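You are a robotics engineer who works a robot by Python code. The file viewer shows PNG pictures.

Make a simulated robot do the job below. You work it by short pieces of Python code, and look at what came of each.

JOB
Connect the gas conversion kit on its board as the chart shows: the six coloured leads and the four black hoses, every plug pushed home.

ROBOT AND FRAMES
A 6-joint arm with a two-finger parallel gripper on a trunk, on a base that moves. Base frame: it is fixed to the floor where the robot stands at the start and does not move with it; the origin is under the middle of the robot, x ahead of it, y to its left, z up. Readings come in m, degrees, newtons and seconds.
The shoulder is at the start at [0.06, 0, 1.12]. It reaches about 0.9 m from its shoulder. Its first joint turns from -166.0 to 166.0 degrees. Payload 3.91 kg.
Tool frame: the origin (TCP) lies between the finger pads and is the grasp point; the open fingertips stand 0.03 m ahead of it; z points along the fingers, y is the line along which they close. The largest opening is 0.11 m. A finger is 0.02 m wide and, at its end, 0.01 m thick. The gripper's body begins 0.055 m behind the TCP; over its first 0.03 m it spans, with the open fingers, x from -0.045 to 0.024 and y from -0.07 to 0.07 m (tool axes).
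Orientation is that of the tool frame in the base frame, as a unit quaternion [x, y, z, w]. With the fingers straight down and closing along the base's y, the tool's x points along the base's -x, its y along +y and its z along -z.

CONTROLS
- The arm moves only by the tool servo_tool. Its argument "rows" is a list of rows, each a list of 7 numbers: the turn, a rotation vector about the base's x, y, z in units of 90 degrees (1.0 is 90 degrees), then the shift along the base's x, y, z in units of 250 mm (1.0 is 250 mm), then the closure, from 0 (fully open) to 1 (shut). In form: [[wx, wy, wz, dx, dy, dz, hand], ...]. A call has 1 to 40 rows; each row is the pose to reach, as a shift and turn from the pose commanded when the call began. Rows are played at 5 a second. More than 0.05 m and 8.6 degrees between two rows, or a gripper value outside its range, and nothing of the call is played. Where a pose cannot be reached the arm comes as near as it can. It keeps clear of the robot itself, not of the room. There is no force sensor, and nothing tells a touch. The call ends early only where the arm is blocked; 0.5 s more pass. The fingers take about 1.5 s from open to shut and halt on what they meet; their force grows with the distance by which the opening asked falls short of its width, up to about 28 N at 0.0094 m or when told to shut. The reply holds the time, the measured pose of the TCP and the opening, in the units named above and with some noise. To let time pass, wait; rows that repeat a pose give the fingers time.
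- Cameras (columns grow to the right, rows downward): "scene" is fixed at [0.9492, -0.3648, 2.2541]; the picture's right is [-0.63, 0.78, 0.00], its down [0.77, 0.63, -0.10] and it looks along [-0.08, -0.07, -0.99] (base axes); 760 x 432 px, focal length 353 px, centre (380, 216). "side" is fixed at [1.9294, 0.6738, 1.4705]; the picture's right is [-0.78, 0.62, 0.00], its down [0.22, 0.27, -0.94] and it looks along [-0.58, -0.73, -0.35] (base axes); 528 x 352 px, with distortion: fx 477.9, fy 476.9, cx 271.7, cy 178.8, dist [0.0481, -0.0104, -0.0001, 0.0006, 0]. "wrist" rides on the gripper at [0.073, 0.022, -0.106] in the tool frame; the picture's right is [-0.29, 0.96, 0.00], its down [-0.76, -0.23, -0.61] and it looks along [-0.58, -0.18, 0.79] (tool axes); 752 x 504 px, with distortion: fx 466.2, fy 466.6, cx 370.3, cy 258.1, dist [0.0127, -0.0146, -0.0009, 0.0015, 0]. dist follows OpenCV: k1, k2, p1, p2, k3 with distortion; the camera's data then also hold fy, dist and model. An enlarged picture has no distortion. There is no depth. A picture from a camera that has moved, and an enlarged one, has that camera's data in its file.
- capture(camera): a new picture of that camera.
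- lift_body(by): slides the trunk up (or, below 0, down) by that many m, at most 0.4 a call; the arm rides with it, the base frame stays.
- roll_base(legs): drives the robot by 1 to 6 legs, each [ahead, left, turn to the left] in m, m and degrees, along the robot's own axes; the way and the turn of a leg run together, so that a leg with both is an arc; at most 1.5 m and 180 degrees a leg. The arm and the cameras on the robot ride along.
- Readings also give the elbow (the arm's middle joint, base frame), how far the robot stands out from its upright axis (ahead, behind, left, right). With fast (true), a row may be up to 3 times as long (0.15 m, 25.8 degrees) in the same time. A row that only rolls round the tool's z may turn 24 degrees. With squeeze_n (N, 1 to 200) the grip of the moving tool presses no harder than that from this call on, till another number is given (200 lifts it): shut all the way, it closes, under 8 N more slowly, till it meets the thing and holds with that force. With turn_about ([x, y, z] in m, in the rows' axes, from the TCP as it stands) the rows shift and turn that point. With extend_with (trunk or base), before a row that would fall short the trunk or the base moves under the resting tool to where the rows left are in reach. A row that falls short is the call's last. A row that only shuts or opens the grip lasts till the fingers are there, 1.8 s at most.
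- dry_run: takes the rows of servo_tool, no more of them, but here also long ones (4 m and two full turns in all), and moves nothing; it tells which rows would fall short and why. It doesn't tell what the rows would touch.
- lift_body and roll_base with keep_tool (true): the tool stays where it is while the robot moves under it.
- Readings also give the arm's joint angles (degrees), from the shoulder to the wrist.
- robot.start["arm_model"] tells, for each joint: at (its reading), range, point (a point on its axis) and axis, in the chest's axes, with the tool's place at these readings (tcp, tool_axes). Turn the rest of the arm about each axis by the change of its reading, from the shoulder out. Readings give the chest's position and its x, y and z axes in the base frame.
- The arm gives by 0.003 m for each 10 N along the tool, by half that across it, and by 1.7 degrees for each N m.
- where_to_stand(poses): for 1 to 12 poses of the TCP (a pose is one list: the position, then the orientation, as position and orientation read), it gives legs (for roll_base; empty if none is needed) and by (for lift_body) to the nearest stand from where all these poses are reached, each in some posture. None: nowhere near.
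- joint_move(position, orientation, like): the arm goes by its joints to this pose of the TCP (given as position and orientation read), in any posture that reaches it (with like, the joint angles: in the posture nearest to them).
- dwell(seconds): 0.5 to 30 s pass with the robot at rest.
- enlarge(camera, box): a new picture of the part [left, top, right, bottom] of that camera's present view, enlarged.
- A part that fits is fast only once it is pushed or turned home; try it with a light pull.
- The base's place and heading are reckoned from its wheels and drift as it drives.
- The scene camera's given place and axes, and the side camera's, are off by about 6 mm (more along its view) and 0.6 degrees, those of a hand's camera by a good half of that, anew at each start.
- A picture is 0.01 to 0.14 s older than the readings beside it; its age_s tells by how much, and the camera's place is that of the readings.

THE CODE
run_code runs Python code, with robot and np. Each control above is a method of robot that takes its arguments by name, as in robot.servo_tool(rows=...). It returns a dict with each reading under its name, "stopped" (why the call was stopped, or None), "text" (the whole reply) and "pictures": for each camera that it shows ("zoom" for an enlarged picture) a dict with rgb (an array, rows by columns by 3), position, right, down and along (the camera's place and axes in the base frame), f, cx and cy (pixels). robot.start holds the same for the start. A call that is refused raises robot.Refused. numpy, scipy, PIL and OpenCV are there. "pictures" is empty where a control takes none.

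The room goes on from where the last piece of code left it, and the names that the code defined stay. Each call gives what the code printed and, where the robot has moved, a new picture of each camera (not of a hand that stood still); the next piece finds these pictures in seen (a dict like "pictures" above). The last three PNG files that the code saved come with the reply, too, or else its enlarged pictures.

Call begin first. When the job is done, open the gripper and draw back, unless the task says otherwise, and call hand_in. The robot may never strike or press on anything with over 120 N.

Request:
begin()

```text
The code runs in /workdir/runs/start0.
clock: 0.0
position: [0.1321, -0.3994, 1.2127]
orientation: [0.0, 1.0, 0.0, 0.0]
width: 0.1099
joint angles: [79.7, 16.5, 0.0, 78.5, 0.0, 85.0, -79.7]
elbow: [0.0742, -0.0725, 1.4762]
trunk travel left (down, up): [-0.56, 0.03]
robot x, y, heading: [0.0019, -0.0009, 0.1]
stands out: [0.296, 0.296, 0.296, 0.47]
chest position: [-0.0003, -0.0005, 1.1198]
chest axes: [[1.0, 0.0, 0.0001], [0.0, 1.0, 0.0003], [-0.0001, -0.0003, 1.0]]
at 0 s; pictures: scene, wrist, side
```

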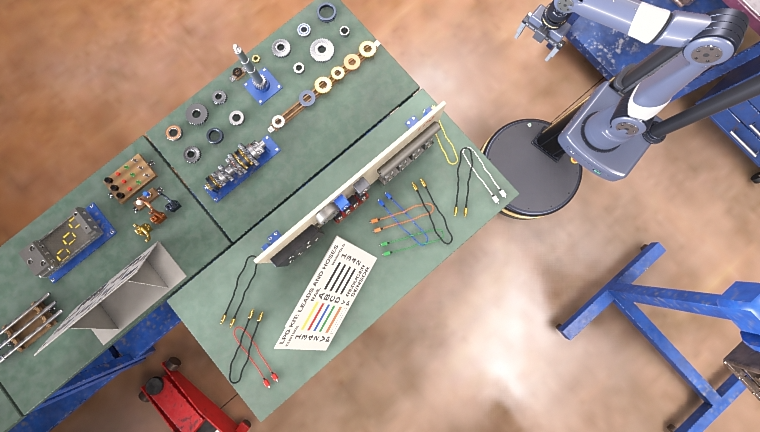

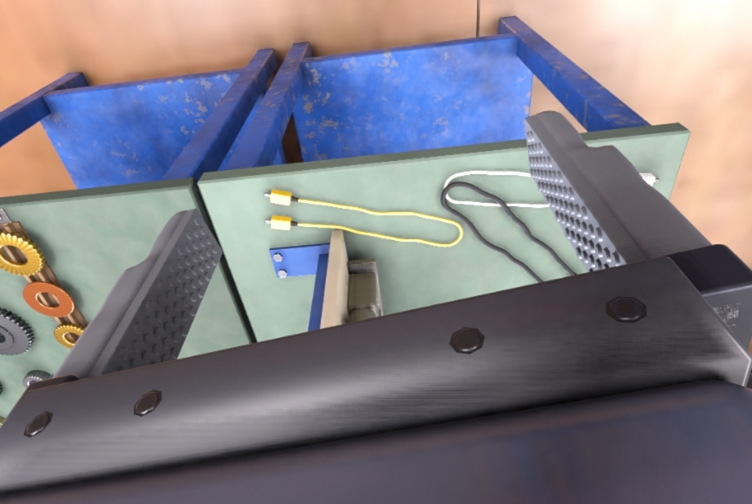

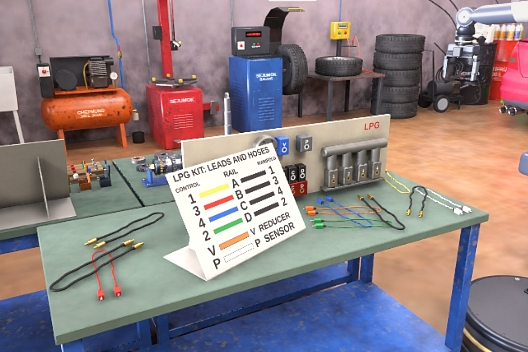

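```python
import json
print(robot.start.keys())
print(robot.start['arm_model'])
print(robot.start['text'])
for k,v in robot.start['pictures'].items():
    print(k,{a:b for a,b in v.items() if a!='rgb'})
r=robot.enlarge(camera='side',box=[160,130,320,290])
r=robot.enlarge(camera='side',box=[260,100,420,240])
r=robot.enlarge(camera='scene',box=[240,90,520,300])
```

```text
dict_keys(['stopped', 'text', 'clock', 'position', 'orientation', 'width', 'joint angles', 'elbow', 'trunk travel left (down, up)', 'robot x, y, heading', 'stands out', 'chest position', 'chest axes', 'pictures', 'arm_model'])
{'at': [79.7, 16.46, 0.0, 78.54, 0.0, 85.0, -79.7], 'range': [[-164.0, 164.0], [-84.0, 118.0], [0.0, 0.0], [2.0, 152.0], [-164.0, 164.0], [-115.0, 115.0], [-172.0, 172.0]], 'point': [[0.0601, 0.0003, -0.1655], [0.0602, 0.0004, 0.0002], [0.0657, -0.03, 0.1049], [0.0735, -0.0727, 0.3578], [0.0922, -0.1755, 0.3185], [0.1329, -0.3995, 0.2987], [0.1329, -0.3995, 0.2287]], 'axis': [[-0.0001, -0.0003, -1.0], [0.9839, 0.1788, -0.0002], [0.0, 0.0, 0.0], [0.9839, 0.1788, -0.0002], [0.1781, -0.9802, -0.0869], [0.9839, 0.1788, -0.0003], [-0.0002, -0.0003, -1.0]], 'slides': [False, False, False, False, False, False, False], 'tcp': [0.1328, -0.3995, 0.0937], 'tool_axes': [[-1.0, 0.0, 0.0002], [0.0, 1.0, -0.0003], [-0.0002, -0.0003, -1.0]]}
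clock: 0.0
position: [0.1321, -0.3994, 1.2127]
orientation: [0.0, 1.0, 0.0, 0.0]
width: 0.1099
joint angles: [79.7, 16.5, 0.0, 78.5, 0.0, 85.0, -79.7]
elbow: [0.0742, -0.0725, 1.4762]
trunk travel left (down, up): [-0.56, 0.03]
robot x, y, heading: [0.0019, -0.0009, 0.1]
stands out: [0.296, 0.296, 0.296, 0.47]
chest position: [-0.0003, -0.0005, 1.1198]
chest axes: [[1.0, 0.0, 0.0001], [0.0, 1.0, 0.0003], [-0.0001, -0.0003, 1.0]]
scene {'position': array([ 0.9492, -0.3648,  2.2541]), 'right': array([-0.6316,  0.7753,  0.    ]), 'down': array([ 0.771 ,  0.6281, -0.1048]), 'along': array([-0.0813, -0.0662, -0.9945]), 'f': 353.0, 'cx': 380.0, 'cy': 216.0, 'age_s': 0.027}
wrist {'position': array([ 0.0594, -0.3782,  1.3185]), 'right': array([0.2894, 0.9572, 0.0024]), 'down': array([ 0.7593, -0.2311,  0.6082]), 'along': array([ 0.5828, -0.1742, -0.7938]), 'f': 466.2, 'cx': 370.3, 'cy': 258.1, 'fy': 466.6, 'dist': array([ 0.0127, -0.0146, -0.0009,  0.0015,  0.    ]), 'model': 'radial', 'age_s': 0.022}
side {'position': array([1.9294, 0.6738, 1.4705]), 'right': array([-0.7829,  0.6221,  0.    ]), 'down': array([ 0.2179,  0.2742, -0.9367]), 'along': array([-0.5827, -0.7333, -0.3502]), 'f': 477.9, 'cx': 271.7, 'cy': 178.8, 'fy': 476.9, 'dist': array([ 0.0481, -0.0104, -0.0001,  0.0006,  0.    ]), 'model': 'radial', 'age_s': 0.027}
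at 0 s; pictures: 002_zoom.png, 003_zoom.png, 004_zoom.png
```

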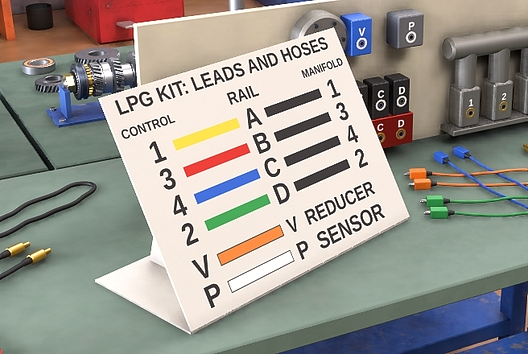

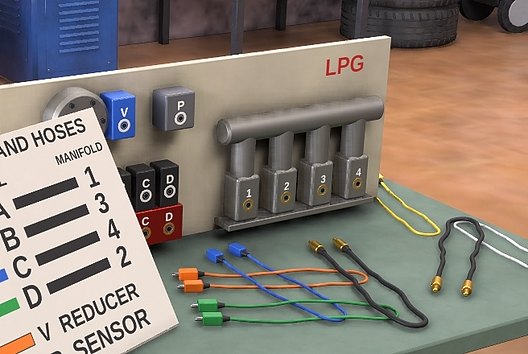

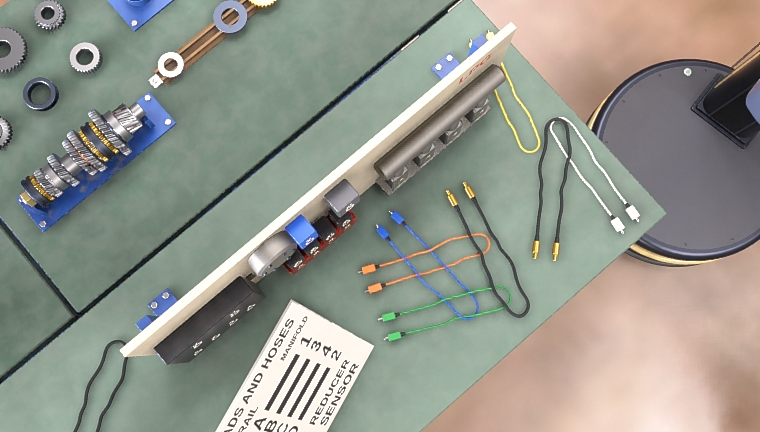

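```python
import numpy as np, cv2
from scipy.spatial.transform import Rotation as R
from PIL import Image
np.set_printoptions(precision=4,suppress=True,linewidth=150)
def ray(c,u,v):
    fx=c['f'];fy=c.get('fy',fx)
    if c.get('dist') is not None and np.any(np.array(c['dist'])!=0):
        K=np.array([[fx,0,c['cx']],[0,fy,c['cy']],[0,0,1.]])
        p=cv2.undistortPoints(np.array([[[u,v]]],float),K,np.array(c['dist'],float))[0,0]
    else: p=((u-c['cx'])/fx,(v-c['cy'])/fy)
    d=np.array(c['along'])+p[0]*np.array(c['right'])+p[1]*np.array(c['down'])
    return np.array(c['position']),d/np.linalg.norm(d)
def proj(c,P):
    P=np.atleast_2d(P)-np.array(c['position'])
    X=np.stack([P@c['right'],P@c['down'],P@c['along']],1)
    fx=c['f'];fy=c.get('fy',fx)
    K=np.array([[fx,0,c['cx']],[0,fy,c['cy']],[0,0,1.]])
    d=np.array(c['dist'],float) if c.get('dist') is not None else np.zeros(5)
    return cv2.projectPoints(X,np.zeros(3),np.zeros(3),K,d)[0][:,0,:]
def onz(c,u,v,z):
    o,d=ray(c,u,v);return o+d*(z-o[2])/d[2]
def tri(obs):
    A=np.zeros((3,3));b=np.zeros(3);rs=[]
    for c,u,v in obs:
        o,d=ray(c,u,v);M=np.eye(3)-np.outer(d,d);A+=M;b+=M@o;rs.append((M,o))
    p=np.linalg.solve(A,b)
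    return p,[round(float(np.linalg.norm(M@(p-o))),4) for M,o in rs]
S0=robot.start['pictures']
sc,sd,wr=S0['scene'],S0['side'],S0['wrist']
print('corner near robot',tri([(sc,519,196),(sd,488,214),(wr,690,130)]))
print('corner far',tri([(sc,262,422),(sd,54,338)]))
print('board top near',tri([(sc,444,103),(sd,390,114),(wr,337,232)]))
print('board top far',tri([(sc,256,261),(sd,181,141)]))
z1=robot.enlarge(camera='scene',box=[150,230,400,430])['pictures']['zoom']
z2=robot.enlarge(camera='side',box=[20,190,200,320])['pictures']['zoom']
z3=robot.enlarge(camera='scene',box=[250,170,400,280])['pictures']['zoom']
print({a:b for a,b in z1.items() if a!='rgb'})
```

```text
corner near robot (array([ 0.3879, -0.0604,  0.7659]), [0.0022, 0.0037, 0.0058])
corner far (array([ 1.7619, -0.3064,  0.7717]), [0.0014, 0.0014])
board top near (array([ 0.3287, -0.5207,  0.9824]), [0.0343, 0.0536, 0.0641])
board top far (array([ 1.2341, -0.6738,  1.0451]), [0.0018, 0.0018])
{'position': array([ 0.9492, -0.3648,  2.2541]), 'right': array([-0.6316,  0.7753,  0.    ]), 'down': array([ 0.771 ,  0.6281, -0.1048]), 'along': array([-0.0813, -0.0662, -0.9945]), 'f': 762.6, 'cx': 606.8, 'cy': -30.2, 'age_s': 0.027}
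at 0 s; pictures: 005_zoom.png, 006_zoom.png, 007_zoom.png
```

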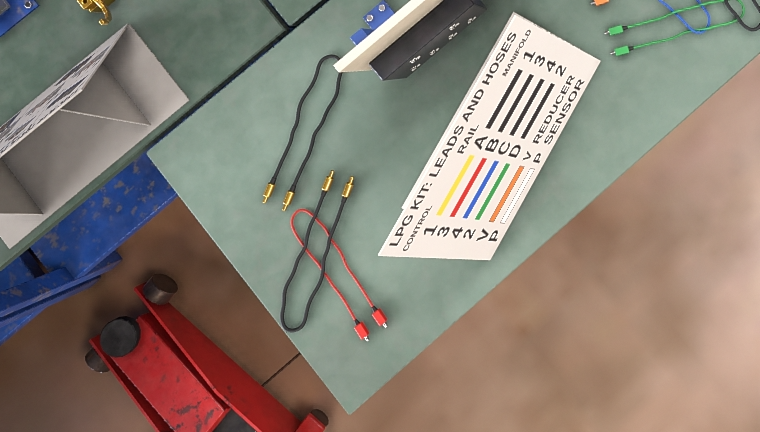

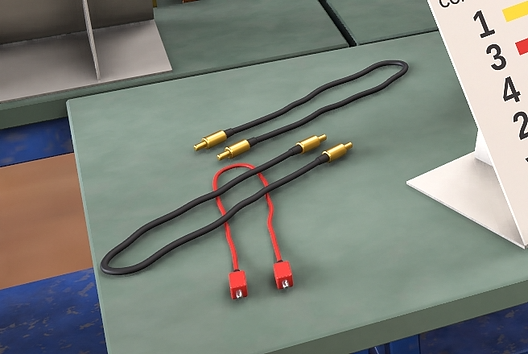

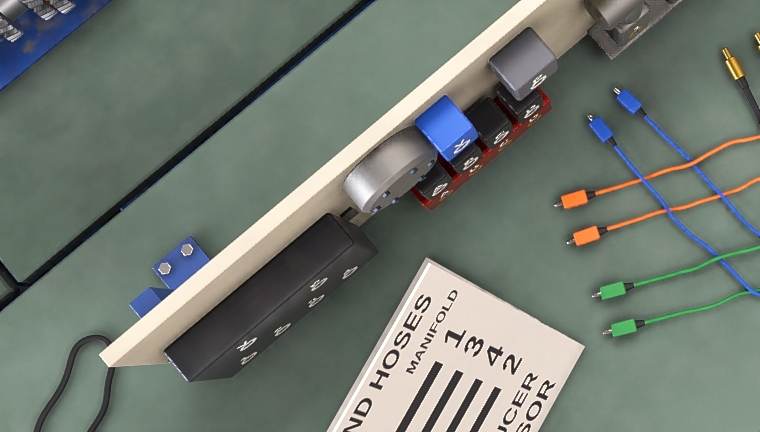

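```python
ang=np.radians(-10.15)
# table frame: X along the table (away from start), Y outward normal of board, origin on floor under near corner
TX=np.array([np.cos(ang),np.sin(ang),0]);TY=np.array([-np.sin(ang),np.cos(ang),0]);TZ=np.array([0,0,1.])
TO=np.array([0.3879,-0.0604,0])
RT=np.stack([TX,TY,TZ],1)
def toT(p): return (np.array(p)-TO)@RT
def toB(p): return np.array(p)@RT.T+TO
def ortho(c,z,x0,x1,y0,y1,s):
    # picture: right = -X , down = +Y
    xs=np.arange(x1,x0,-1/s);ys=np.arange(y0,y1,1/s)
    G=np.stack(np.meshgrid(xs,ys),-1).reshape(-1,2)
    P=toB(np.c_[G,np.full(len(G),z)])
    uv=proj(c,P).reshape(len(ys),len(xs),2).astype(np.float32)
    return cv2.remap(c['rgb'],uv[...,0],uv[...,1],cv2.INTER_CUBIC)
for n,(u,v) in dict(standA=(657,243),standB=(560,333),standC=(715,410),basec=(532,168),jack=(245,428),box=(690,120),st=(690,295),st2=(760,380)).items():
    p=onz(sc,u,v,0.08);print(n,p,toT(p))
print('robot',toT([0,0,0]))
for n,(a,b) in dict(chartTL=((275,348),(156,152)),chartTR=((340,236),(275,135)),chartBR=((377,258),(306,227)),chartBL=((326,350),(207,282)),btl=((256,261),(181,141)),btr=((444,103),(390,114))).items():
    p,e=tri([(sc,*a),(sd,*b)]);print(n,toT(p),e)
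for n,(u,v) in dict(back1=(167,298),back2=(423,89)).items():
    print(n,toT(onz(sc,u,v,0.77)))
Image.fromarray(ortho(sc,0.775,-0.1,1.5,-0.8,0.1,700)).save('o.png')
```

```text
standA [-0.174   0.9152  0.08  ] [-0.7251  0.8613  0.08  ]
standB [0.637  0.7702 0.08  ] [0.0988 0.8615 0.08  ]
standC [0.4182 1.7321 0.08  ] [-0.2861  1.7698  0.08  ]
basec [-0.0668  0.0394  0.08  ] [-0.4652  0.0181  0.08  ]
jack [ 2.2307 -0.335   0.08  ] [1.8623 0.0545 0.08  ]
box [-0.954   0.6341  0.08  ] [-1.4433  0.4472  0.08  ]
st [-0.0405  1.2482  0.08  ] [-0.6523  1.2126  0.08  ]
st2 [0.1093 1.8448 0.08  ] [-0.61    1.8263  0.08  ]
robot [-0.3925 -0.0089  0.    ]
chartTL [ 1.0719 -0.1964  1.0926] [0.0165, 0.0165]
chartTR [ 0.667  -0.3304  1.0597] [0.0046, 0.0046]
chartBR [ 0.6256 -0.1919  0.7768] [0.0035, 0.0035]
chartBL [ 1.0242 -0.0462  0.7727] [0.0028, 0.0028]
btl [ 0.9411 -0.4546  1.0451] [0.0018, 0.0018]
btr [ 0.0773 -0.4527  1.039 ] [0.0074, 0.0074]
back1 [ 1.3925 -0.6343  0.77  ]
back2 [-0.0049 -0.6217  0.77  ]
at 0 s; pictures: o.png
```

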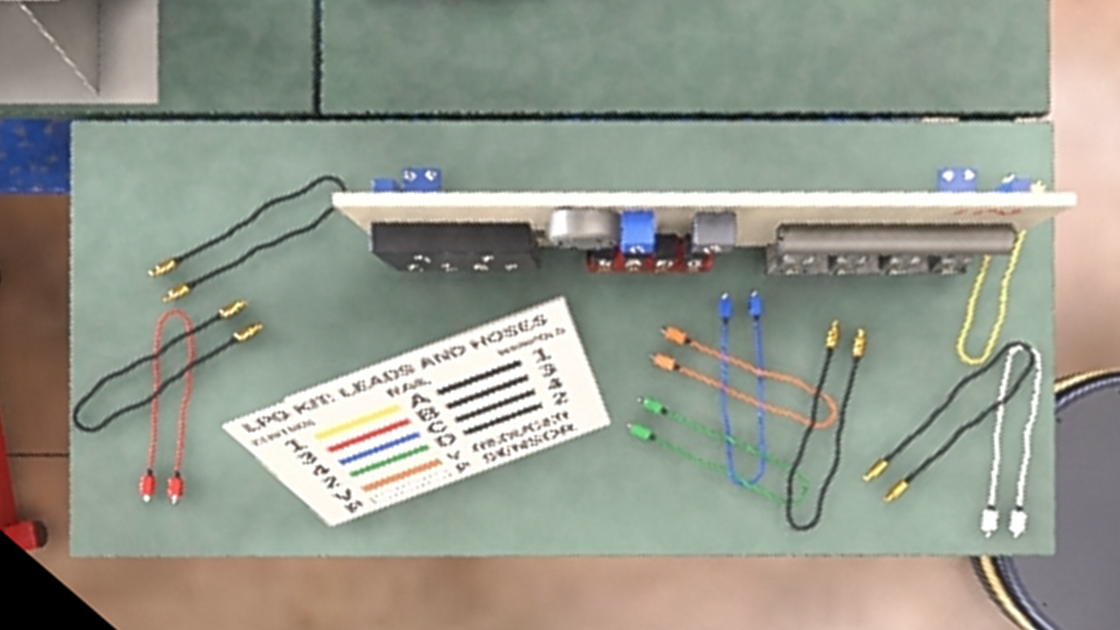

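```python
import time
t0=time.time()
za=robot.enlarge(camera='side',box=[140,130,320,290])['pictures']['zoom']
zb=robot.enlarge(camera='scene',box=[240,220,420,360])['pictures']['zoom']
zc=robot.enlarge(camera='scene',box=[440,0,760,280])['pictures']['zoom']
print(time.time()-t0)
```

```text
1.5536324977874756
at 0 s; pictures: 008_zoom.png, 009_zoom.png, 010_zoom.png
```

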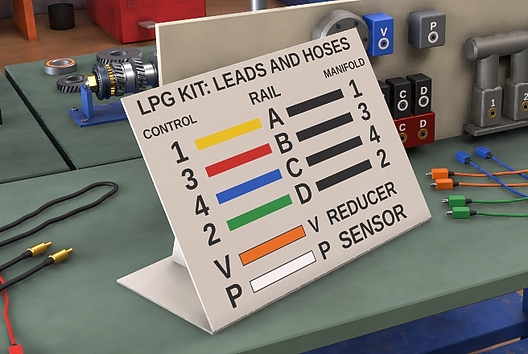

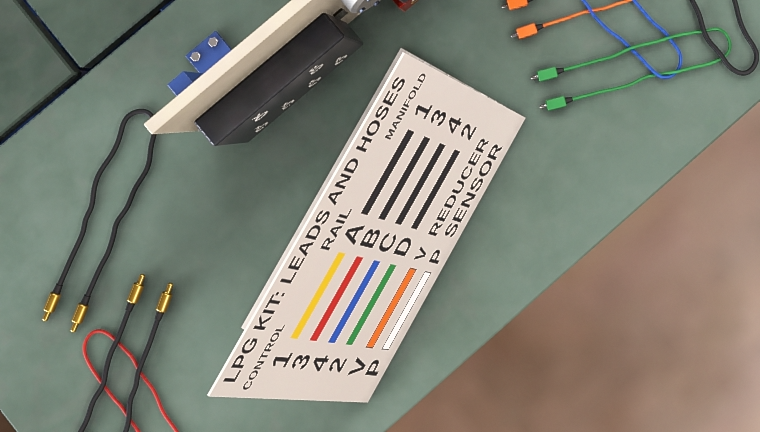

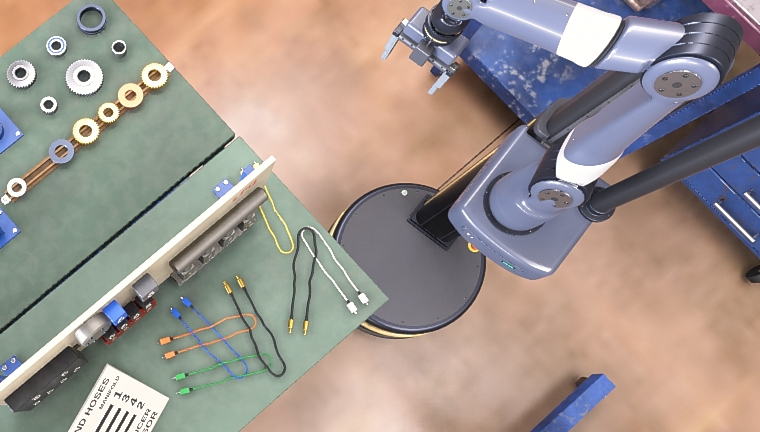

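```python
for n,(a,b) in dict(TL=((208,395),(121,97)),TR=((402,49),(372,22)),BR=((525,118),(431,219)),BL=((368,402),(212,333)),baseL=((241,327),(117,280))).items():
    p,e=tri([(zb,*a),(za,*b)]);print(n,toT(p),e)
zd=robot.enlarge(camera='side',box=[250,120,350,220])['pictures']['zoom']
ze=robot.enlarge(camera='side',box=[320,130,420,230])['pictures']['zoom']
zf=robot.enlarge(camera='side',box=[370,160,500,260])['pictures']['zoom']
```

```text
TL [ 1.0732 -0.1908  1.04  ] [0.0041, 0.0041]
TR [ 0.6645 -0.3325  1.0436] [0.0169, 0.0169]
BR [ 0.6265 -0.1914  0.7706] [0.0033, 0.0033]
BL [ 1.0241 -0.046   0.7774] [0.0018, 0.0018]
baseL [ 1.0883 -0.2281  0.7758] [0.004, 0.004]
at 0 s; pictures: 011_zoom.png, 012_zoom.png, 013_zoom.png
```

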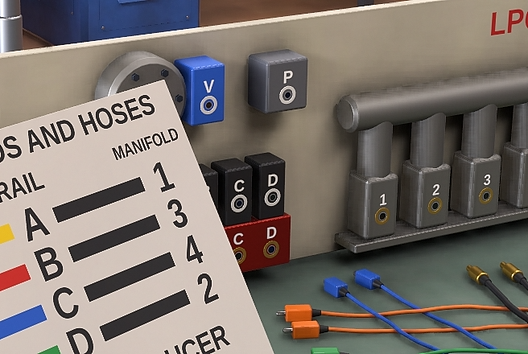

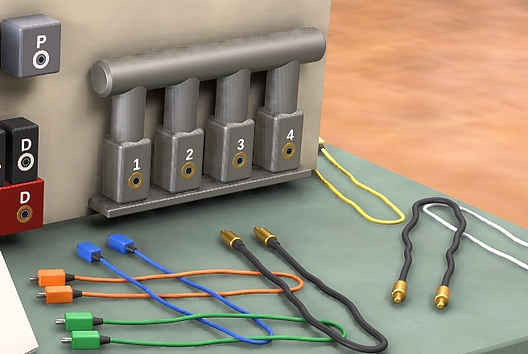

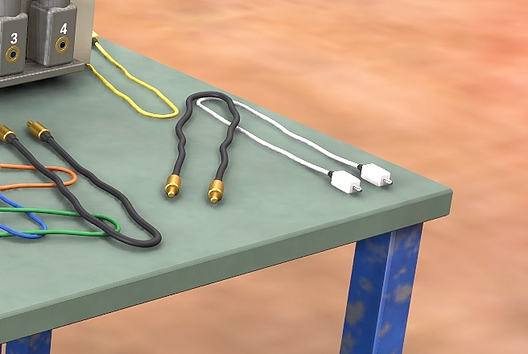

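```python
t0=time.time()
for i in range(5):
    r=robot.capture(camera='wrist')
    c=r['pictures']['wrist']
    print(r.get('position'),r.get('orientation'),c['position'],c['along'])
print(r['text']);print(time.time()-t0)
for i in range(4):
    r=robot.dwell(seconds=0.5)
    print(r['position'],r['orientation'],r['joint angles'],r['width'],r['chest position'],r['robot x, y, heading'])
    c=robot.capture(camera='wrist')['pictures']['wrist'];print('  ',c['position'],c['along'],c['right'])
print(r['text'])
z=robot.enlarge(camera='wrist',box=[240,160,366,244])
```

```text
None None [ 0.0594 -0.3782  1.3185] [ 0.5828 -0.1742 -0.7938]
None None [ 0.0594 -0.3782  1.3185] [ 0.5828 -0.1742 -0.7938]
None None [ 0.0594 -0.3782  1.3185] [ 0.5828 -0.1742 -0.7938]
None None [ 0.0594 -0.3782  1.3185] [ 0.5828 -0.1742 -0.7938]
None None [ 0.0594 -0.3782  1.3185] [ 0.5828 -0.1742 -0.7938]
taken
3.9292736053466797
[0.132, -0.3994, 1.2126] [0.0, 1.0, 0.0, 0.0] [79.7, 16.5, 0.0, 78.5, 0.0, 85.0, -79.7] 0.1099 [-0.0003, -0.0005, 1.1198] [0.0019, -0.0009, 0.1]
   [ 0.0594 -0.3781  1.3185] [ 0.5827 -0.174  -0.7939] [0.2894 0.9572 0.0026]
[0.1321, -0.3994, 1.2127] [0.0, 1.0, 0.0, 0.0] [79.7, 16.5, 0.0, 78.5, 0.0, 85.0, -79.7] 0.1099 [-0.0003, -0.0005, 1.1198] [0.0019, -0.0009, 0.1]
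   [ 0.0594 -0.3782  1.3185] [ 0.5828 -0.1742 -0.7938] [0.2894 0.9572 0.0024]
[0.1321, -0.3994, 1.2127] [0.0, 1.0, 0.0, 0.0] [79.7, 16.5, 0.0, 78.5, 0.0, 85.0, -79.7] 0.1099 [-0.0003, -0.0005, 1.1198] [0.0019, -0.0009, 0.1]
   [ 0.0594 -0.3782  1.3185] [ 0.5827 -0.1741 -0.7938] [0.2894 0.9572 0.0024]
[0.1321, -0.3994, 1.2127] [0.0, 1.0, 0.0, 0.0] [79.7, 16.5, 0.0, 78.5, 0.0, 85.0, -79.7] 0.1099 [-0.0003, -0.0005, 1.1198] [0.0019, -0.0009, 0.1]
   [ 0.0594 -0.3781  1.3185] [ 0.5827 -0.1741 -0.7938] [0.2894 0.9572 0.0024]
clock: 2.0
position: [0.1321, -0.3994, 1.2127]
orientation: [0.0, 1.0, 0.0, 0.0]
width: 0.1099
joint angles: [79.7, 16.5, 0.0, 78.5, 0.0, 85.0, -79.7]
elbow: [0.0742, -0.0725, 1.4762]
trunk travel left (down, up): [-0.56, 0.03]
robot x, y, heading: [0.0019, -0.0009, 0.1]
stands out: [0.296, 0.296, 0.296, 0.47]
chest position: [-0.0003, -0.0005, 1.1198]
chest axes: [[1.0, 0.0, 0.0001], [0.0, 1.0, 0.0003], [-0.0001, -0.0003, 1.0]]
at 2 s; pictures: scene, wrist, side, 027_zoom.png
```

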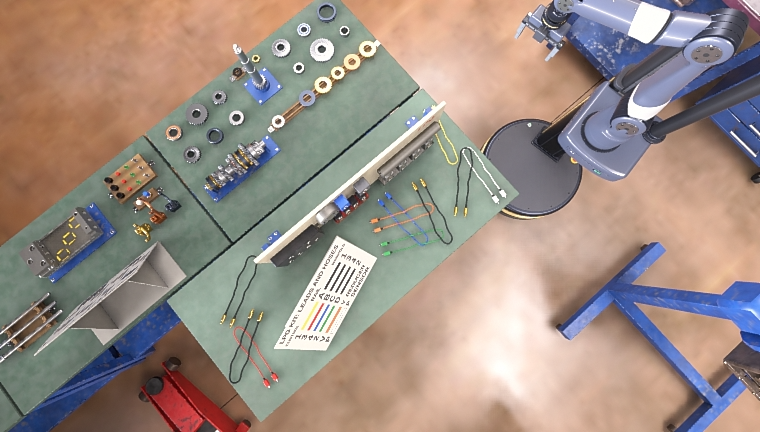

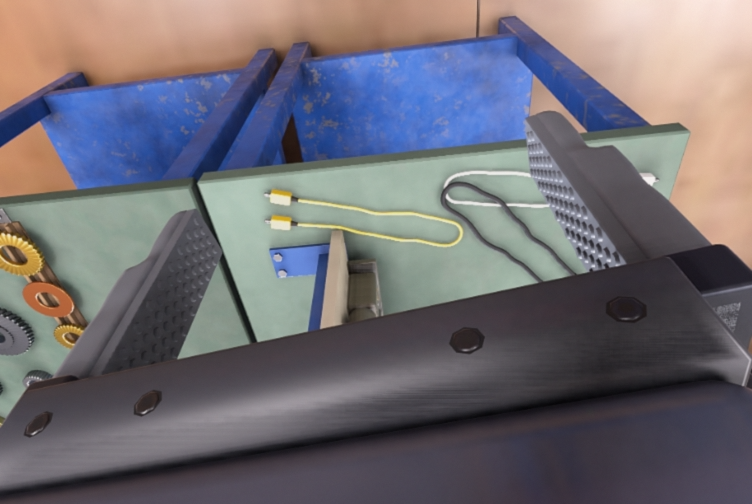

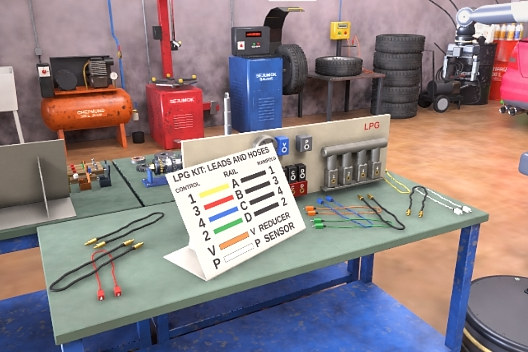

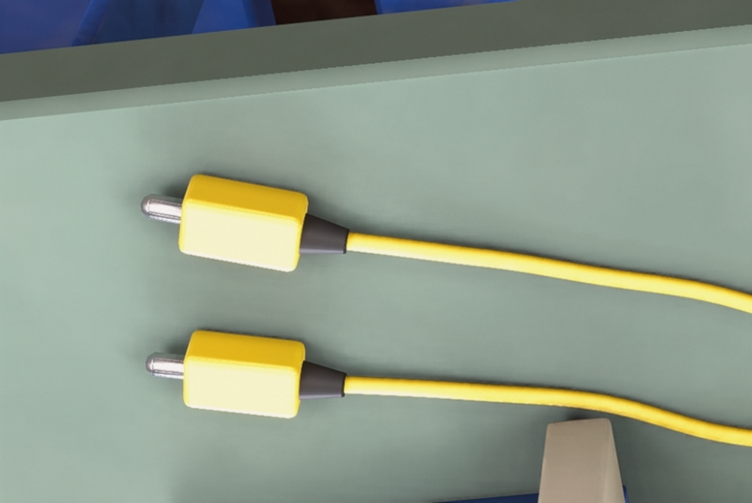

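```python
ST={}
def upd(r):
    global ST
    for k,v in r.items():
        if k not in('pictures','text') and v is not None: ST[k]=v
    ST['stopped']=r.get('stopped'); ST['text']=r.get('text')
    if r.get('stopped'): print('STOPPED:',r['stopped'])
    return r
upd(robot.dwell(seconds=0.5))
GRIP=0.0
def pose(): return np.array(ST['position'],float),R.from_quat(ST['orientation']).as_matrix()
def show():
    p,M=pose();print('T',toT(p),'z',M[:,2]@RT,'x',M[:,0]@RT,'w',ST['width'],'q',ST['joint angles'],'trunk',ST['trunk travel left (down, up)'])
def drive(X,Y,head=None,keep=False):
    # table-frame goal; head in degrees in base frame
    x,y,h=ST['robot x, y, heading'];g=toB([X,Y,0])
    d=R.from_euler('z',-h,degrees=True).apply([g[0]-x,g[1]-y,0])
    legs=[[float(d[0]),float(d[1]),0.]] if np.hypot(d[0],d[1])>0.003 else []
    if head is not None and abs(head-h)>0.3: legs.append([0.,0.,float((head-h+180)%360-180)])
    r=upd(robot.roll_base(legs=legs,keep_tool=keep) if keep else robot.roll_base(legs=legs))
    x,y,h=ST['robot x, y, heading'];print('robot at T',toT([x,y,0]),h);return r
drive(-0.39,0.41)
drive(0.1,0.41)
show()
```

```text
robot at T [-0.3867  0.4141  0.    ] 0.0
robot at T [0.1065 0.4145 0.    ] -0.2
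T [0.3109 0.0439 1.2131] z [ 0.0004 -0.002  -1.    ] x [-0.984  -0.1782  0.    ] w 0.1099 q [79.7, 16.5, 0.0, 78.6, 0.0, 85.0, -79.7] trunk [-0.56, 0.03]
at 8 s; pictures: scene, wrist, side
```

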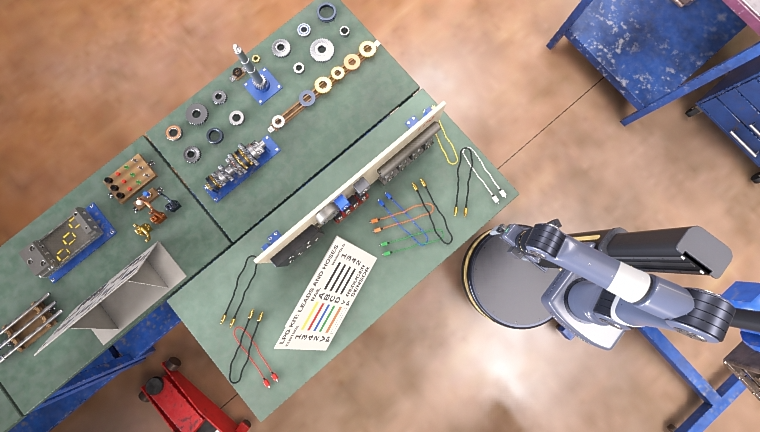

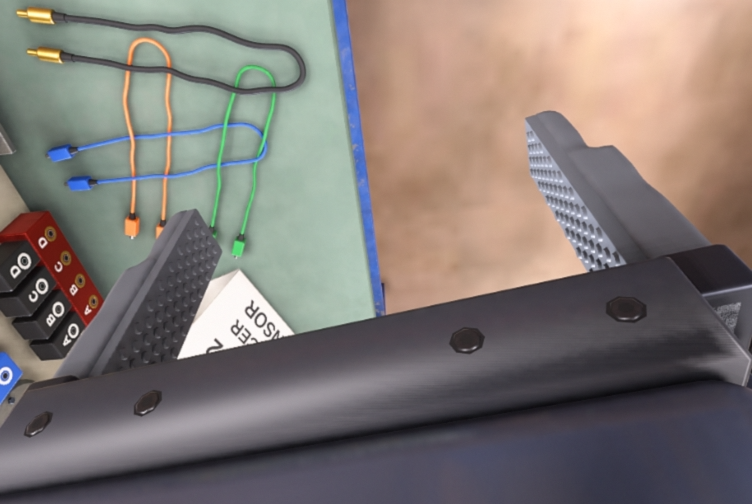

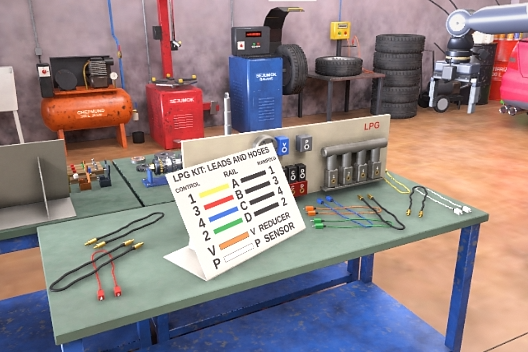

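```python
drive(0.6,0.41)
upd(robot.roll_base(legs=[[0,0,-100.0]],keep_tool=True))
show();print(ST['text'])
```

```text
robot at T [0.6345 0.4141 0.    ] 0.4
T [0.8266 0.0408 1.2139] z [-0.0023  0.0016 -1.    ] x [-0.9877 -0.1565  0.002 ] w 0.1099 q [-32.7, 10.9, 0.0, 85.1, 0.0, 84.1, -67.2] trunk [-0.56, 0.03]
clock: 25.5
position: [1.2088, -0.1659, 1.2139]
orientation: [0.01, 1.0, 0.001, -0.001]
width: 0.1099
joint angles: [-32.7, 10.9, 0.0, 85.1, 0.0, 84.1, -67.2]
elbow: [1.0869, 0.1436, 1.4837]
trunk travel left (down, up): [-0.56, 0.03]
robot x, y, heading: [1.0796, 0.2378, -101.0]
stands out: [0.442, 0.296, 0.296, 0.296]
chest position: [1.0839, 0.2374, 1.1209]
chest axes: [[-0.1937, -0.9811, -0.0002], [0.9811, -0.1937, -0.0008], [0.0007, -0.0004, 1.0]]
at 26 s; pictures: scene, wrist, side
```

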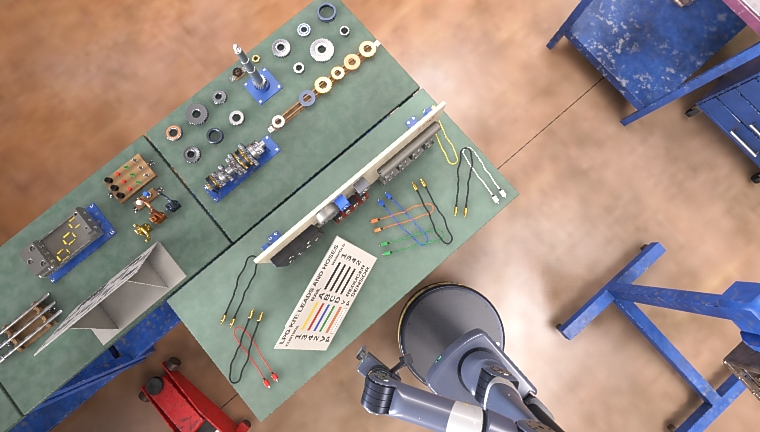

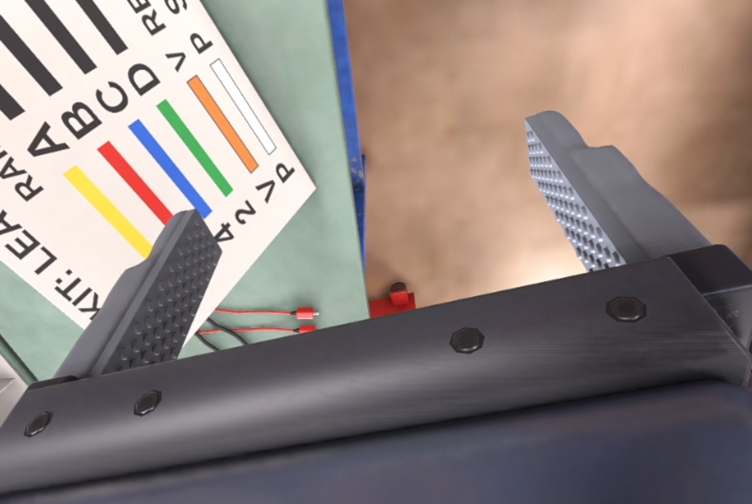

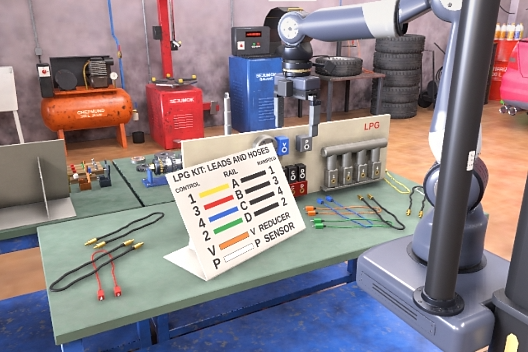

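```python
from scipy.optimize import least_squares
from scipy.spatial.transform import Slerp
AM=robot.start['arm_model'];JI=[0,1,3,4,5,6]
Q0=np.array(AM['at'])[JI];QR=np.array(AM['range'])[JI];QP=np.array(AM['point'])[JI];QA=np.array(AM['axis'])[JI];QA/=np.linalg.norm(QA,axis=1)[:,None]
TCP0=np.array(AM['tcp']);TA0=np.array(AM['tool_axes']).T
def rodr(a,t):
    K=np.array([[0,-a[2],a[1]],[a[2],0,-a[0]],[-a[1],a[0],0]]);return np.eye(3)+np.sin(t)*K+(1-np.cos(t))*K@K
def chest(): return np.array(ST['chest position']),np.array(ST['chest axes']).T
def fk(q,ch=None,full=False):
    cp,cR=ch if ch is not None else chest()
    M=cR.copy();t=cp.copy();pts=[];axs=[]
    for i in range(6):
        pts.append(M@QP[i]+t);axs.append(M@QA[i])
        Ri=rodr(QA[i],np.radians(q[i]-Q0[i]));t=t+M@(QP[i]-Ri@QP[i]);M=M@Ri
    if full: return M@TCP0+t,M@TA0,np.array(pts),np.array(axs)
    return M@TCP0+t,M@TA0
def qnow(): return np.array(ST['joint angles'])[JI]
def ik(p,M,q,ch=None,it=60):
    q=np.array(q,float)
    for k in range(it):
        a,A,pts,axs=fk(q,ch,True)
        e=np.r_[p-a,0.3*R.from_matrix(M@A.T).as_rotvec()]
        if np.linalg.norm(e)<2e-5:break
        J=np.r_[np.cross(axs,a-pts).T,0.3*axs.T]
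        dq=J.T@np.linalg.solve(J@J.T+1e-5*np.eye(6),e)
        m=np.abs(dq).max()
        if m>0.3:dq*=0.3/m
        q+=np.degrees(dq)
    return q,np.linalg.norm(e)
def margin(q): return np.minimum(q-QR[:,0],QR[:,1]-q).min()
def ikall(p,M,ch=None):
    cp,cR=ch if ch is not None else chest()
    w=cR.T@(p-0.205*M[:,2]-cp)-[0.06,0,0];j1=-np.degrees(np.arctan2(w[1],w[0]));out=[]
    for j5,j6 in((0,50),(90,50),(-90,50),(0,-50),(90,-50),(-90,-50),(170,50)):
        q,e=ik(p,M,[j1,40,70,j5,j6,0],ch)
        if e<1e-3:
            q=(q+180)%360-180
            for qq in (q,(np.r_[q[:3],q[3]+180,-q[4],q[5]+180]+180)%360-180):
                if qq[2]>0 and not any(np.abs(qq-o).max()<2 for o in out): out.append(qq)
            if out:break
    return out
def ori(hd,tilt,s=1,roll=0):
    # hd: direction of the plug tip, degrees in table frame (-90 = toward the board)
    h=RT@np.array([np.cos(np.radians(hd)),np.sin(np.radians(hd)),0]);t=np.radians(tilt)
    z=h*np.sin(t)-TZ*np.cos(t);x=s*(h*np.cos(t)+TZ*np.sin(t))
    M=np.stack([x,np.cross(z,x),z],1)
    return rodr(h,np.radians(roll))@M if roll else M
def play(poses,grips=None,**kw):
    # poses: list of (p,M) absolute, played relative to the present measured pose
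    global GRIP
    p0,M0=pose();i=0;r=None
    while i<len(poses):
        ch=poses[i:i+40];rows=[]
        for k,(p,M) in enumerate(ch):
            g=GRIP if grips is None else grips[i+k]
            rv=R.from_matrix(M@M0.T).as_rotvec()
            rows.append([float(x) for x in (*(rv/(np.pi/2)),*((p-p0)/0.25),g)])
        r=upd(robot.servo_tool(rows=rows,**kw));GRIP=rows[-1][6]
        if r.get('stopped'): return r
        p0,M0=ch[-1];i+=40
    return r
def seg(a,b,step=0.03,ast=6):
    (p0,M0),(p1,M1)=a,b
    rv=R.from_matrix(M1@M0.T).as_rotvec()
    n=max(1,int(np.ceil(max(np.linalg.norm(p1-p0)/step,np.degrees(np.linalg.norm(rv))/ast))))
    return [(p0+(p1-p0)*k/n,R.from_rotvec(rv*k/n).as_matrix()@M0) for k in range(1,n+1)]
def check(poses,q=None,ch=None,verbose=True):
    q=qnow() if q is None else q;mm=1e9;jump=0;em=0
    for p,M in poses:
        q2,e=ik(p,M,q,ch);jump=max(jump,np.abs(q2-q).max());q=q2;mm=min(mm,margin(q));em=max(em,e)
    ok=mm>0.5 and em<1e-3 and jump<40
    if verbose and not ok: print('PATH BAD margin %.1f err %.4f jump %.1f'%(mm,em,jump),q)
    return ok,q
def go(*wps,step=0.03,ast=6,force=False,**kw):
    cur=pose();poses=[]
    for p,M in wps:
        nx=(cur[0] if p is None else np.array(p,float),cur[1] if M is None else M);poses+=seg(cur,nx,step,ast);cur=nx
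    ok,q=check(poses)
    if not ok and not force: raise RuntimeError('path bad')
    r=play(poses,**kw);p,M=pose()
    e=np.linalg.norm(p-cur[0]);ea=np.degrees(np.linalg.norm(R.from_matrix(M@cur[1].T).as_rotvec()))
    if e>0.003 or ea>1.5: print('off by',e,ea)
    return r
def rel(dT,step=0.03,**kw):
    p,M=pose();return go((p+RT@np.array(dT,float),M),step=step,**kw)
def grip(w,n=2,**kw):
    global GRIP
    GRIP=float(np.clip(1-w/0.11,0,1));r=upd(robot.servo_tool(rows=[[0,0,0,0,0,0,GRIP]]*n,**kw));return ST['width']
def cap(cam='wrist'): return robot.capture(camera=cam)['pictures'][cam]
def zoom(box,cam='wrist'): return robot.enlarge(camera=cam,box=[int(round(b)) for b in box])['pictures']['zoom']
def save(c,name): Image.fromarray(c['rgb'] if isinstance(c,dict) else c).save(name)
p,M=pose();a,A=fk(qnow());print(a-p,np.degrees(R.from_matrix(A@M.T).as_rotvec()))
for X in (0.2,0.4,0.5,0.55,0.6,0.7,0.8,0.9):
    print(X,[q.round(0) for q in ikall(toB([X,-0.37,0.86]),ori(-90,45,1))])
```

```text
[-0.0003  0.      0.    ] [ 0.0064 -0.0137 -0.1224]
0.2 []
0.4 [array([ 21.,  81.,  41.,  46.,  22., 121.]), array([  21.,   81.,   41., -134.,  -22.,  -59.])]
0.5 [array([ 12.,  77.,  51.,  48.,  12., 123.]), array([  12.,   77.,   51., -132.,  -12.,  -57.])]
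0.55 [array([  7.,  76.,  54.,  43.,   8., 131.]), array([   7.,   76.,   54., -137.,   -8.,  -49.])]
0.6 [array([  2.,  75.,  55.,  25.,   5., 153.]), array([   2.,   75.,   55., -155.,   -5.,  -27.])]
0.7 [array([  -8.,   75.,   54.,  -40.,    7., -136.]), array([ -8.,  75.,  54., 140.,  -7.,  44.])]
0.8 [array([ -17.,   78.,   48.,  -48.,   15., -121.]), array([-17.,  78.,  48., 132., -15.,  59.])]
0.9 [array([ -26.,   84.,   35.,  -43.,   26., -122.]), array([-26.,  84.,  35., 137., -26.,  58.])]
at 26 s; pictures: none, as the robot has not moved
```

```python
go((toB([0.55,-0.12,1.2]),ori(-90,0,-1)),(toB([0.48,-0.2,1.05]),ori(-90,35,-1)))
show()
v1=cap()
```

```text
T [ 0.4776 -0.1995  1.049 ] z [ 0.0015 -0.574  -0.8189] x [ 0.003   0.8189 -0.574 ] w 0.1099 q [18.4, 37.5, 0.0, 85.8, 26.2, 25.6, -39.8] trunk [-0.56, 0.03]
at 32 s; pictures: scene, wrist, side
```

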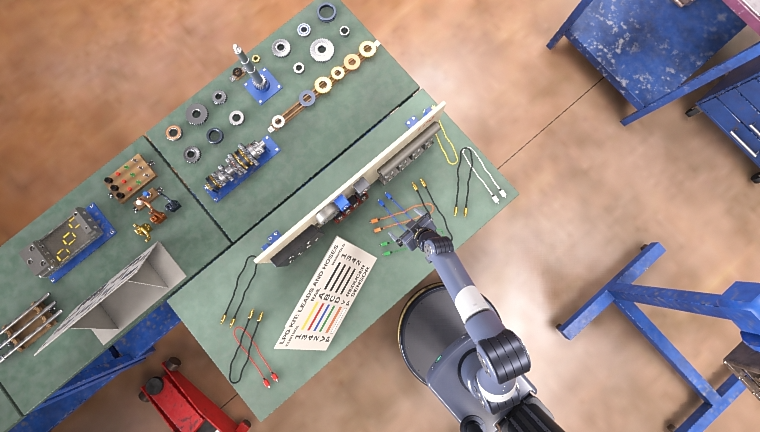

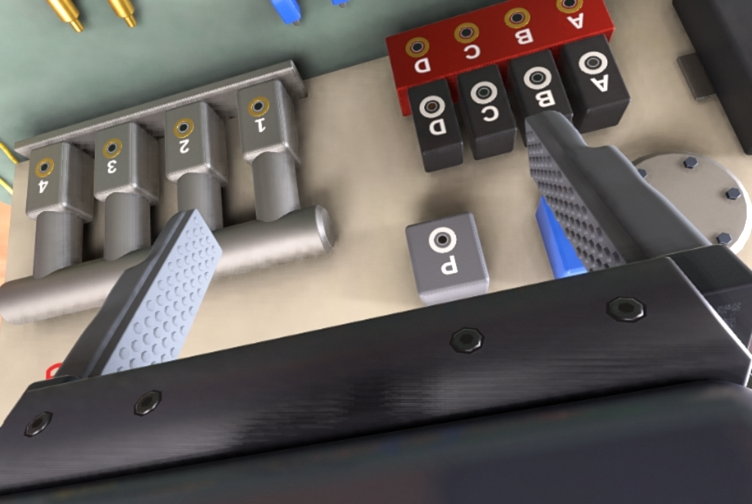

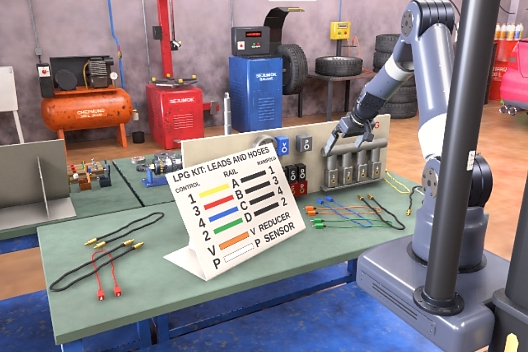

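```python
p,M=pose()
CT=M.T@(v1['position']-p);CR=M.T@np.stack([v1['right'],v1['down'],v1['along']],1)
print(CT,CR)
zz=zoom([380,0,620,160]);save(zz,'a.png')
go((toB([0.62,-0.25,1.2]),ori(-90,15,-1)),(toB([0.72,-0.36,1.14]),ori(-50,0,-1)))
show()
v2=cap()
```

```text
[ 0.0726  0.0215 -0.1059] [[-0.2896 -0.7617 -0.5797]
 [ 0.9572 -0.2294 -0.1768]
 [ 0.0016 -0.6061  0.7954]]
PATH BAD margin -0.6 err 0.0516 jump 16.8 [ -8.0772  71.9208   1.3958   0.0189 106.4682 -32.9268]
Traceback (most recent call last):
  File "code11", line 6, in <module>
    go((toB([0.62,-0.25,1.2]),ori(-90,15,-1)),(toB([0.72,-0.36,1.14]),ori(-50,0,-1)))
    ~~^^^^^^^^^^^^^^^^^^^^^^^^^^^^^^^^^^^^^^^^^^^^^^^^^^^^^^^^^^^^^^^^^^^^^^^^^^^^^^^
  File "code9", line 80, in go
    if not ok and not force: raise RuntimeError('path bad')
                             ^^^^^^^^^^^^^^^^^^^^^^^^^^^^^^
RuntimeError: path bad
at 32 s; pictures: a.png
```

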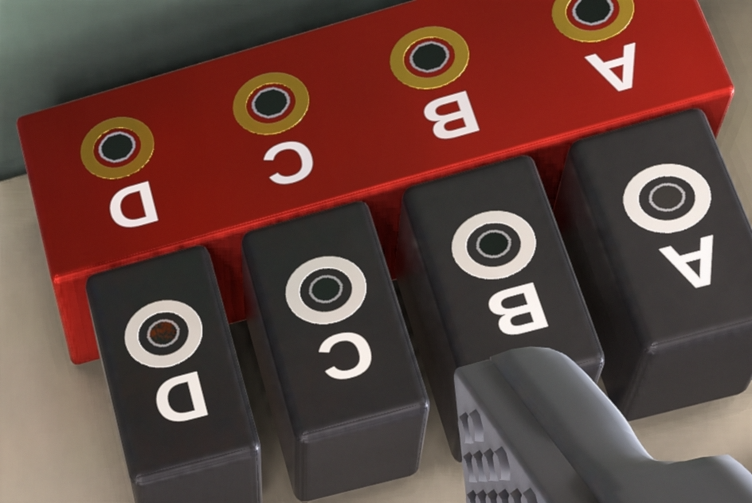

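```python
go((toB([0.6,-0.2,1.16]),ori(-70,20,-1)))
show()
v2=cap()
for u,v in [(300,20)]:print(toT(onz(v2,u,v,0.77)))
```

```text
T [ 0.6014 -0.2011  1.1623] z [ 0.1127 -0.3216 -0.9402] x [-0.3228  0.883  -0.3407] w 0.1099 q [5.2, 31.9, 0.0, 68.5, 9.5, 61.8, -29.3] trunk [-0.56, 0.03]
[ 0.5787 -0.3581  0.77  ]
at 34 s; pictures: scene, wrist, side
```

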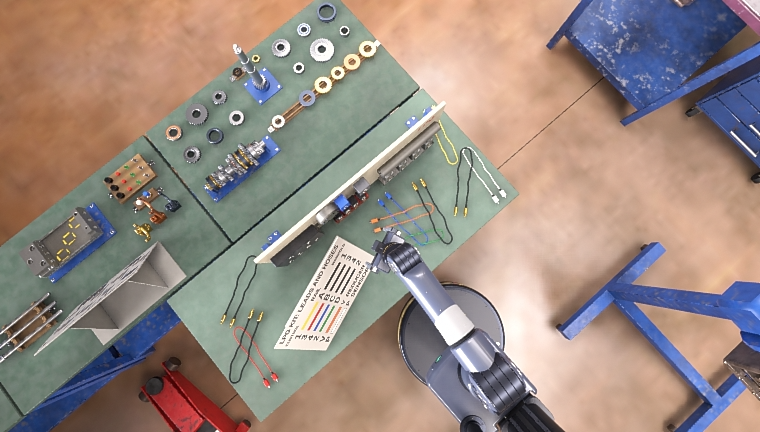

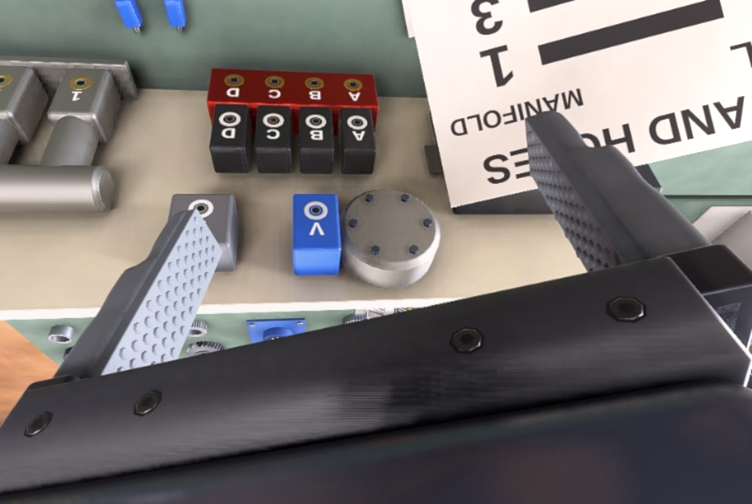

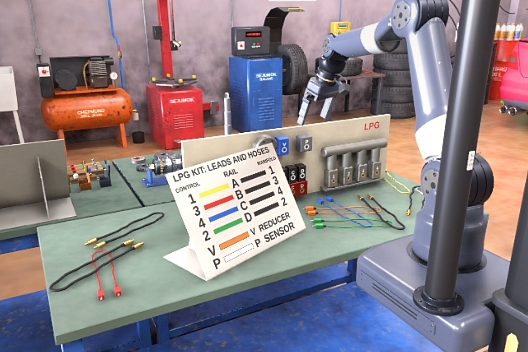

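```python
for n,(a,b) in dict(hD=((417,47),(234,80)),hC=((467,33),(274,82)),hB=((517,18),(314,84)),hA=((569,3),(354,85)),eD=((432,106),(230,119)),eA=((593,63),(358,122)),P=((442,239),(201,209)),m1=((258,107),(81,84))).items():
    p,e=tri([(v1,*a),(v2,*b)]);print(n,toT(p),e)
for n,a,b in [('P',(287,96),(201,209)),('V',(208,105),(316,211)),('hD',(271,249),(234,80)),('m1',(382,215),(81,84))]:
    p,e=tri([(zd,*a),(v2,*b)]);print('side+wrist',n,toT(p),e)
p,e=tri([(za,372,22),(v2,450,207)]);print('chart TR',toT(p),e)
```

```text
hD [ 0.5092 -0.394   0.8187] [0.0018, 0.0018]
hC [ 0.5492 -0.3945  0.8207] [0.0013, 0.0013]
hB [ 0.5893 -0.3989  0.818 ] [0.0013, 0.0013]
hA [ 0.6304 -0.4018  0.8165] [0.0019, 0.0019]
eD [ 0.5093 -0.3942  0.8764] [0.0016, 0.0016]
eA [ 0.6296 -0.3993  0.8768] [0.002, 0.002]
P [ 0.4936 -0.3945  0.984 ] [0.0015, 0.0015]
m1 [ 0.3698 -0.3881  0.8328] [0.0018, 0.0018]
side+wrist P [ 0.491  -0.4059  0.9731] [0.0004, 0.0004]
side+wrist V [ 0.5861 -0.4039  0.9789] [0.0018, 0.0018]
side+wrist hD [ 0.5094 -0.3991  0.8102] [0.0002, 0.0002]
side+wrist m1 [ 0.3694 -0.3947  0.8246] [0.0023, 0.0023]
chart TR [ 0.6652 -0.3052  1.054 ] [0.0067, 0.0067]
at 34 s; pictures: none, as the robot has not moved
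```

```python
go((toB([0.6,-0.15,1.2]),ori(-90,0,-1)))
drive(0.72,0.35)
go((toB([0.78,-0.27,1.16]),ori(-90,0,-1)))
show()
v3=cap()
```

```text
robot at T [0.7257 0.3494 0.    ] -101.2
off by 0.004109756529296853 0.2065996961426885
T [ 0.783  -0.2728  1.1601] z [ 0.0013  0.0015 -1.    ] x [-0.003   1.      0.0015] w 0.1099 q [-6.7, 43.4, 0.0, 48.1, 0.1, 88.5, 5.7] trunk [-0.56, 0.03]
at 38 s; pictures: scene, wrist, side
```

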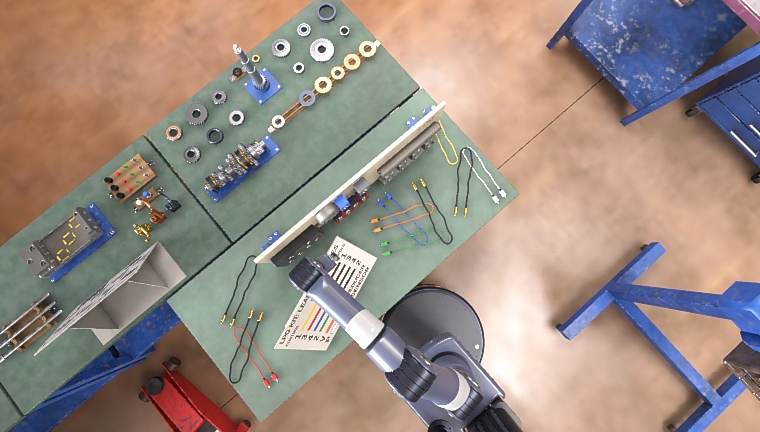

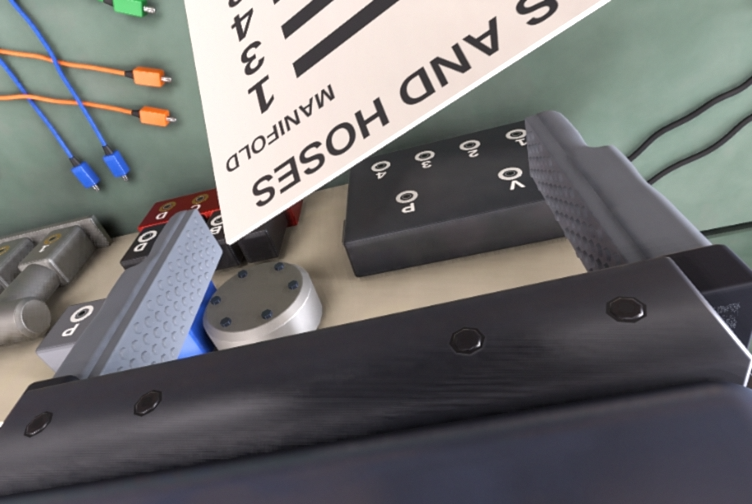

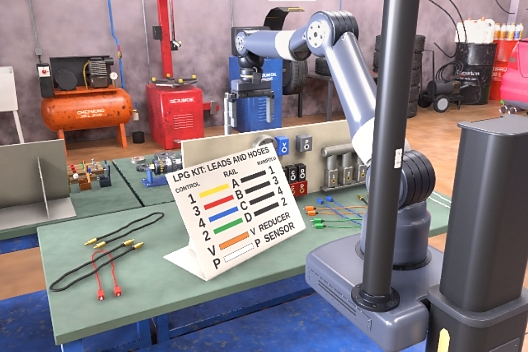

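```python
print(ST['chest position'],ST['robot x, y, heading'])
go((toB([0.72,-0.3,1.16]),ori(-60,0,-1)))
show();print(ST['chest position'],ST['robot x, y, heading'])
v4=cap();save(v4,'a.png')
go((toB([0.9,-0.26,1.16]),ori(-110,0,-1)))
show();print(ST['chest position'],ST['robot x, y, heading'])
v5=cap()
```

```text
[1.1642, 0.1546, 1.1203] [1.1639, 0.1554, -101.2]
T [ 0.718  -0.2986  1.1589] z [-0.0018  0.0008 -1.    ] x [-0.4991  0.8665  0.0016] w 0.1099 q [-0.3, 47.8, 0.0, 40.9, -0.2, 91.3, -30.5] trunk [-0.56, 0.03]
[1.1641, 0.1545, 1.1203] [1.1639, 0.1554, -101.2]
T [ 0.9014 -0.2615  1.1611] z [ 0.  0. -1.] x [0.3437 0.9391 0.    ] w 0.1099 q [-18.6, 45.7, 0.0, 44.1, -0.1, 90.1, 37.9] trunk [-0.56, 0.03]
[1.1645, 0.1545, 1.1203] [1.1639, 0.1554, -101.2]
at 43 s; pictures: scene, wrist, side, a.png
```

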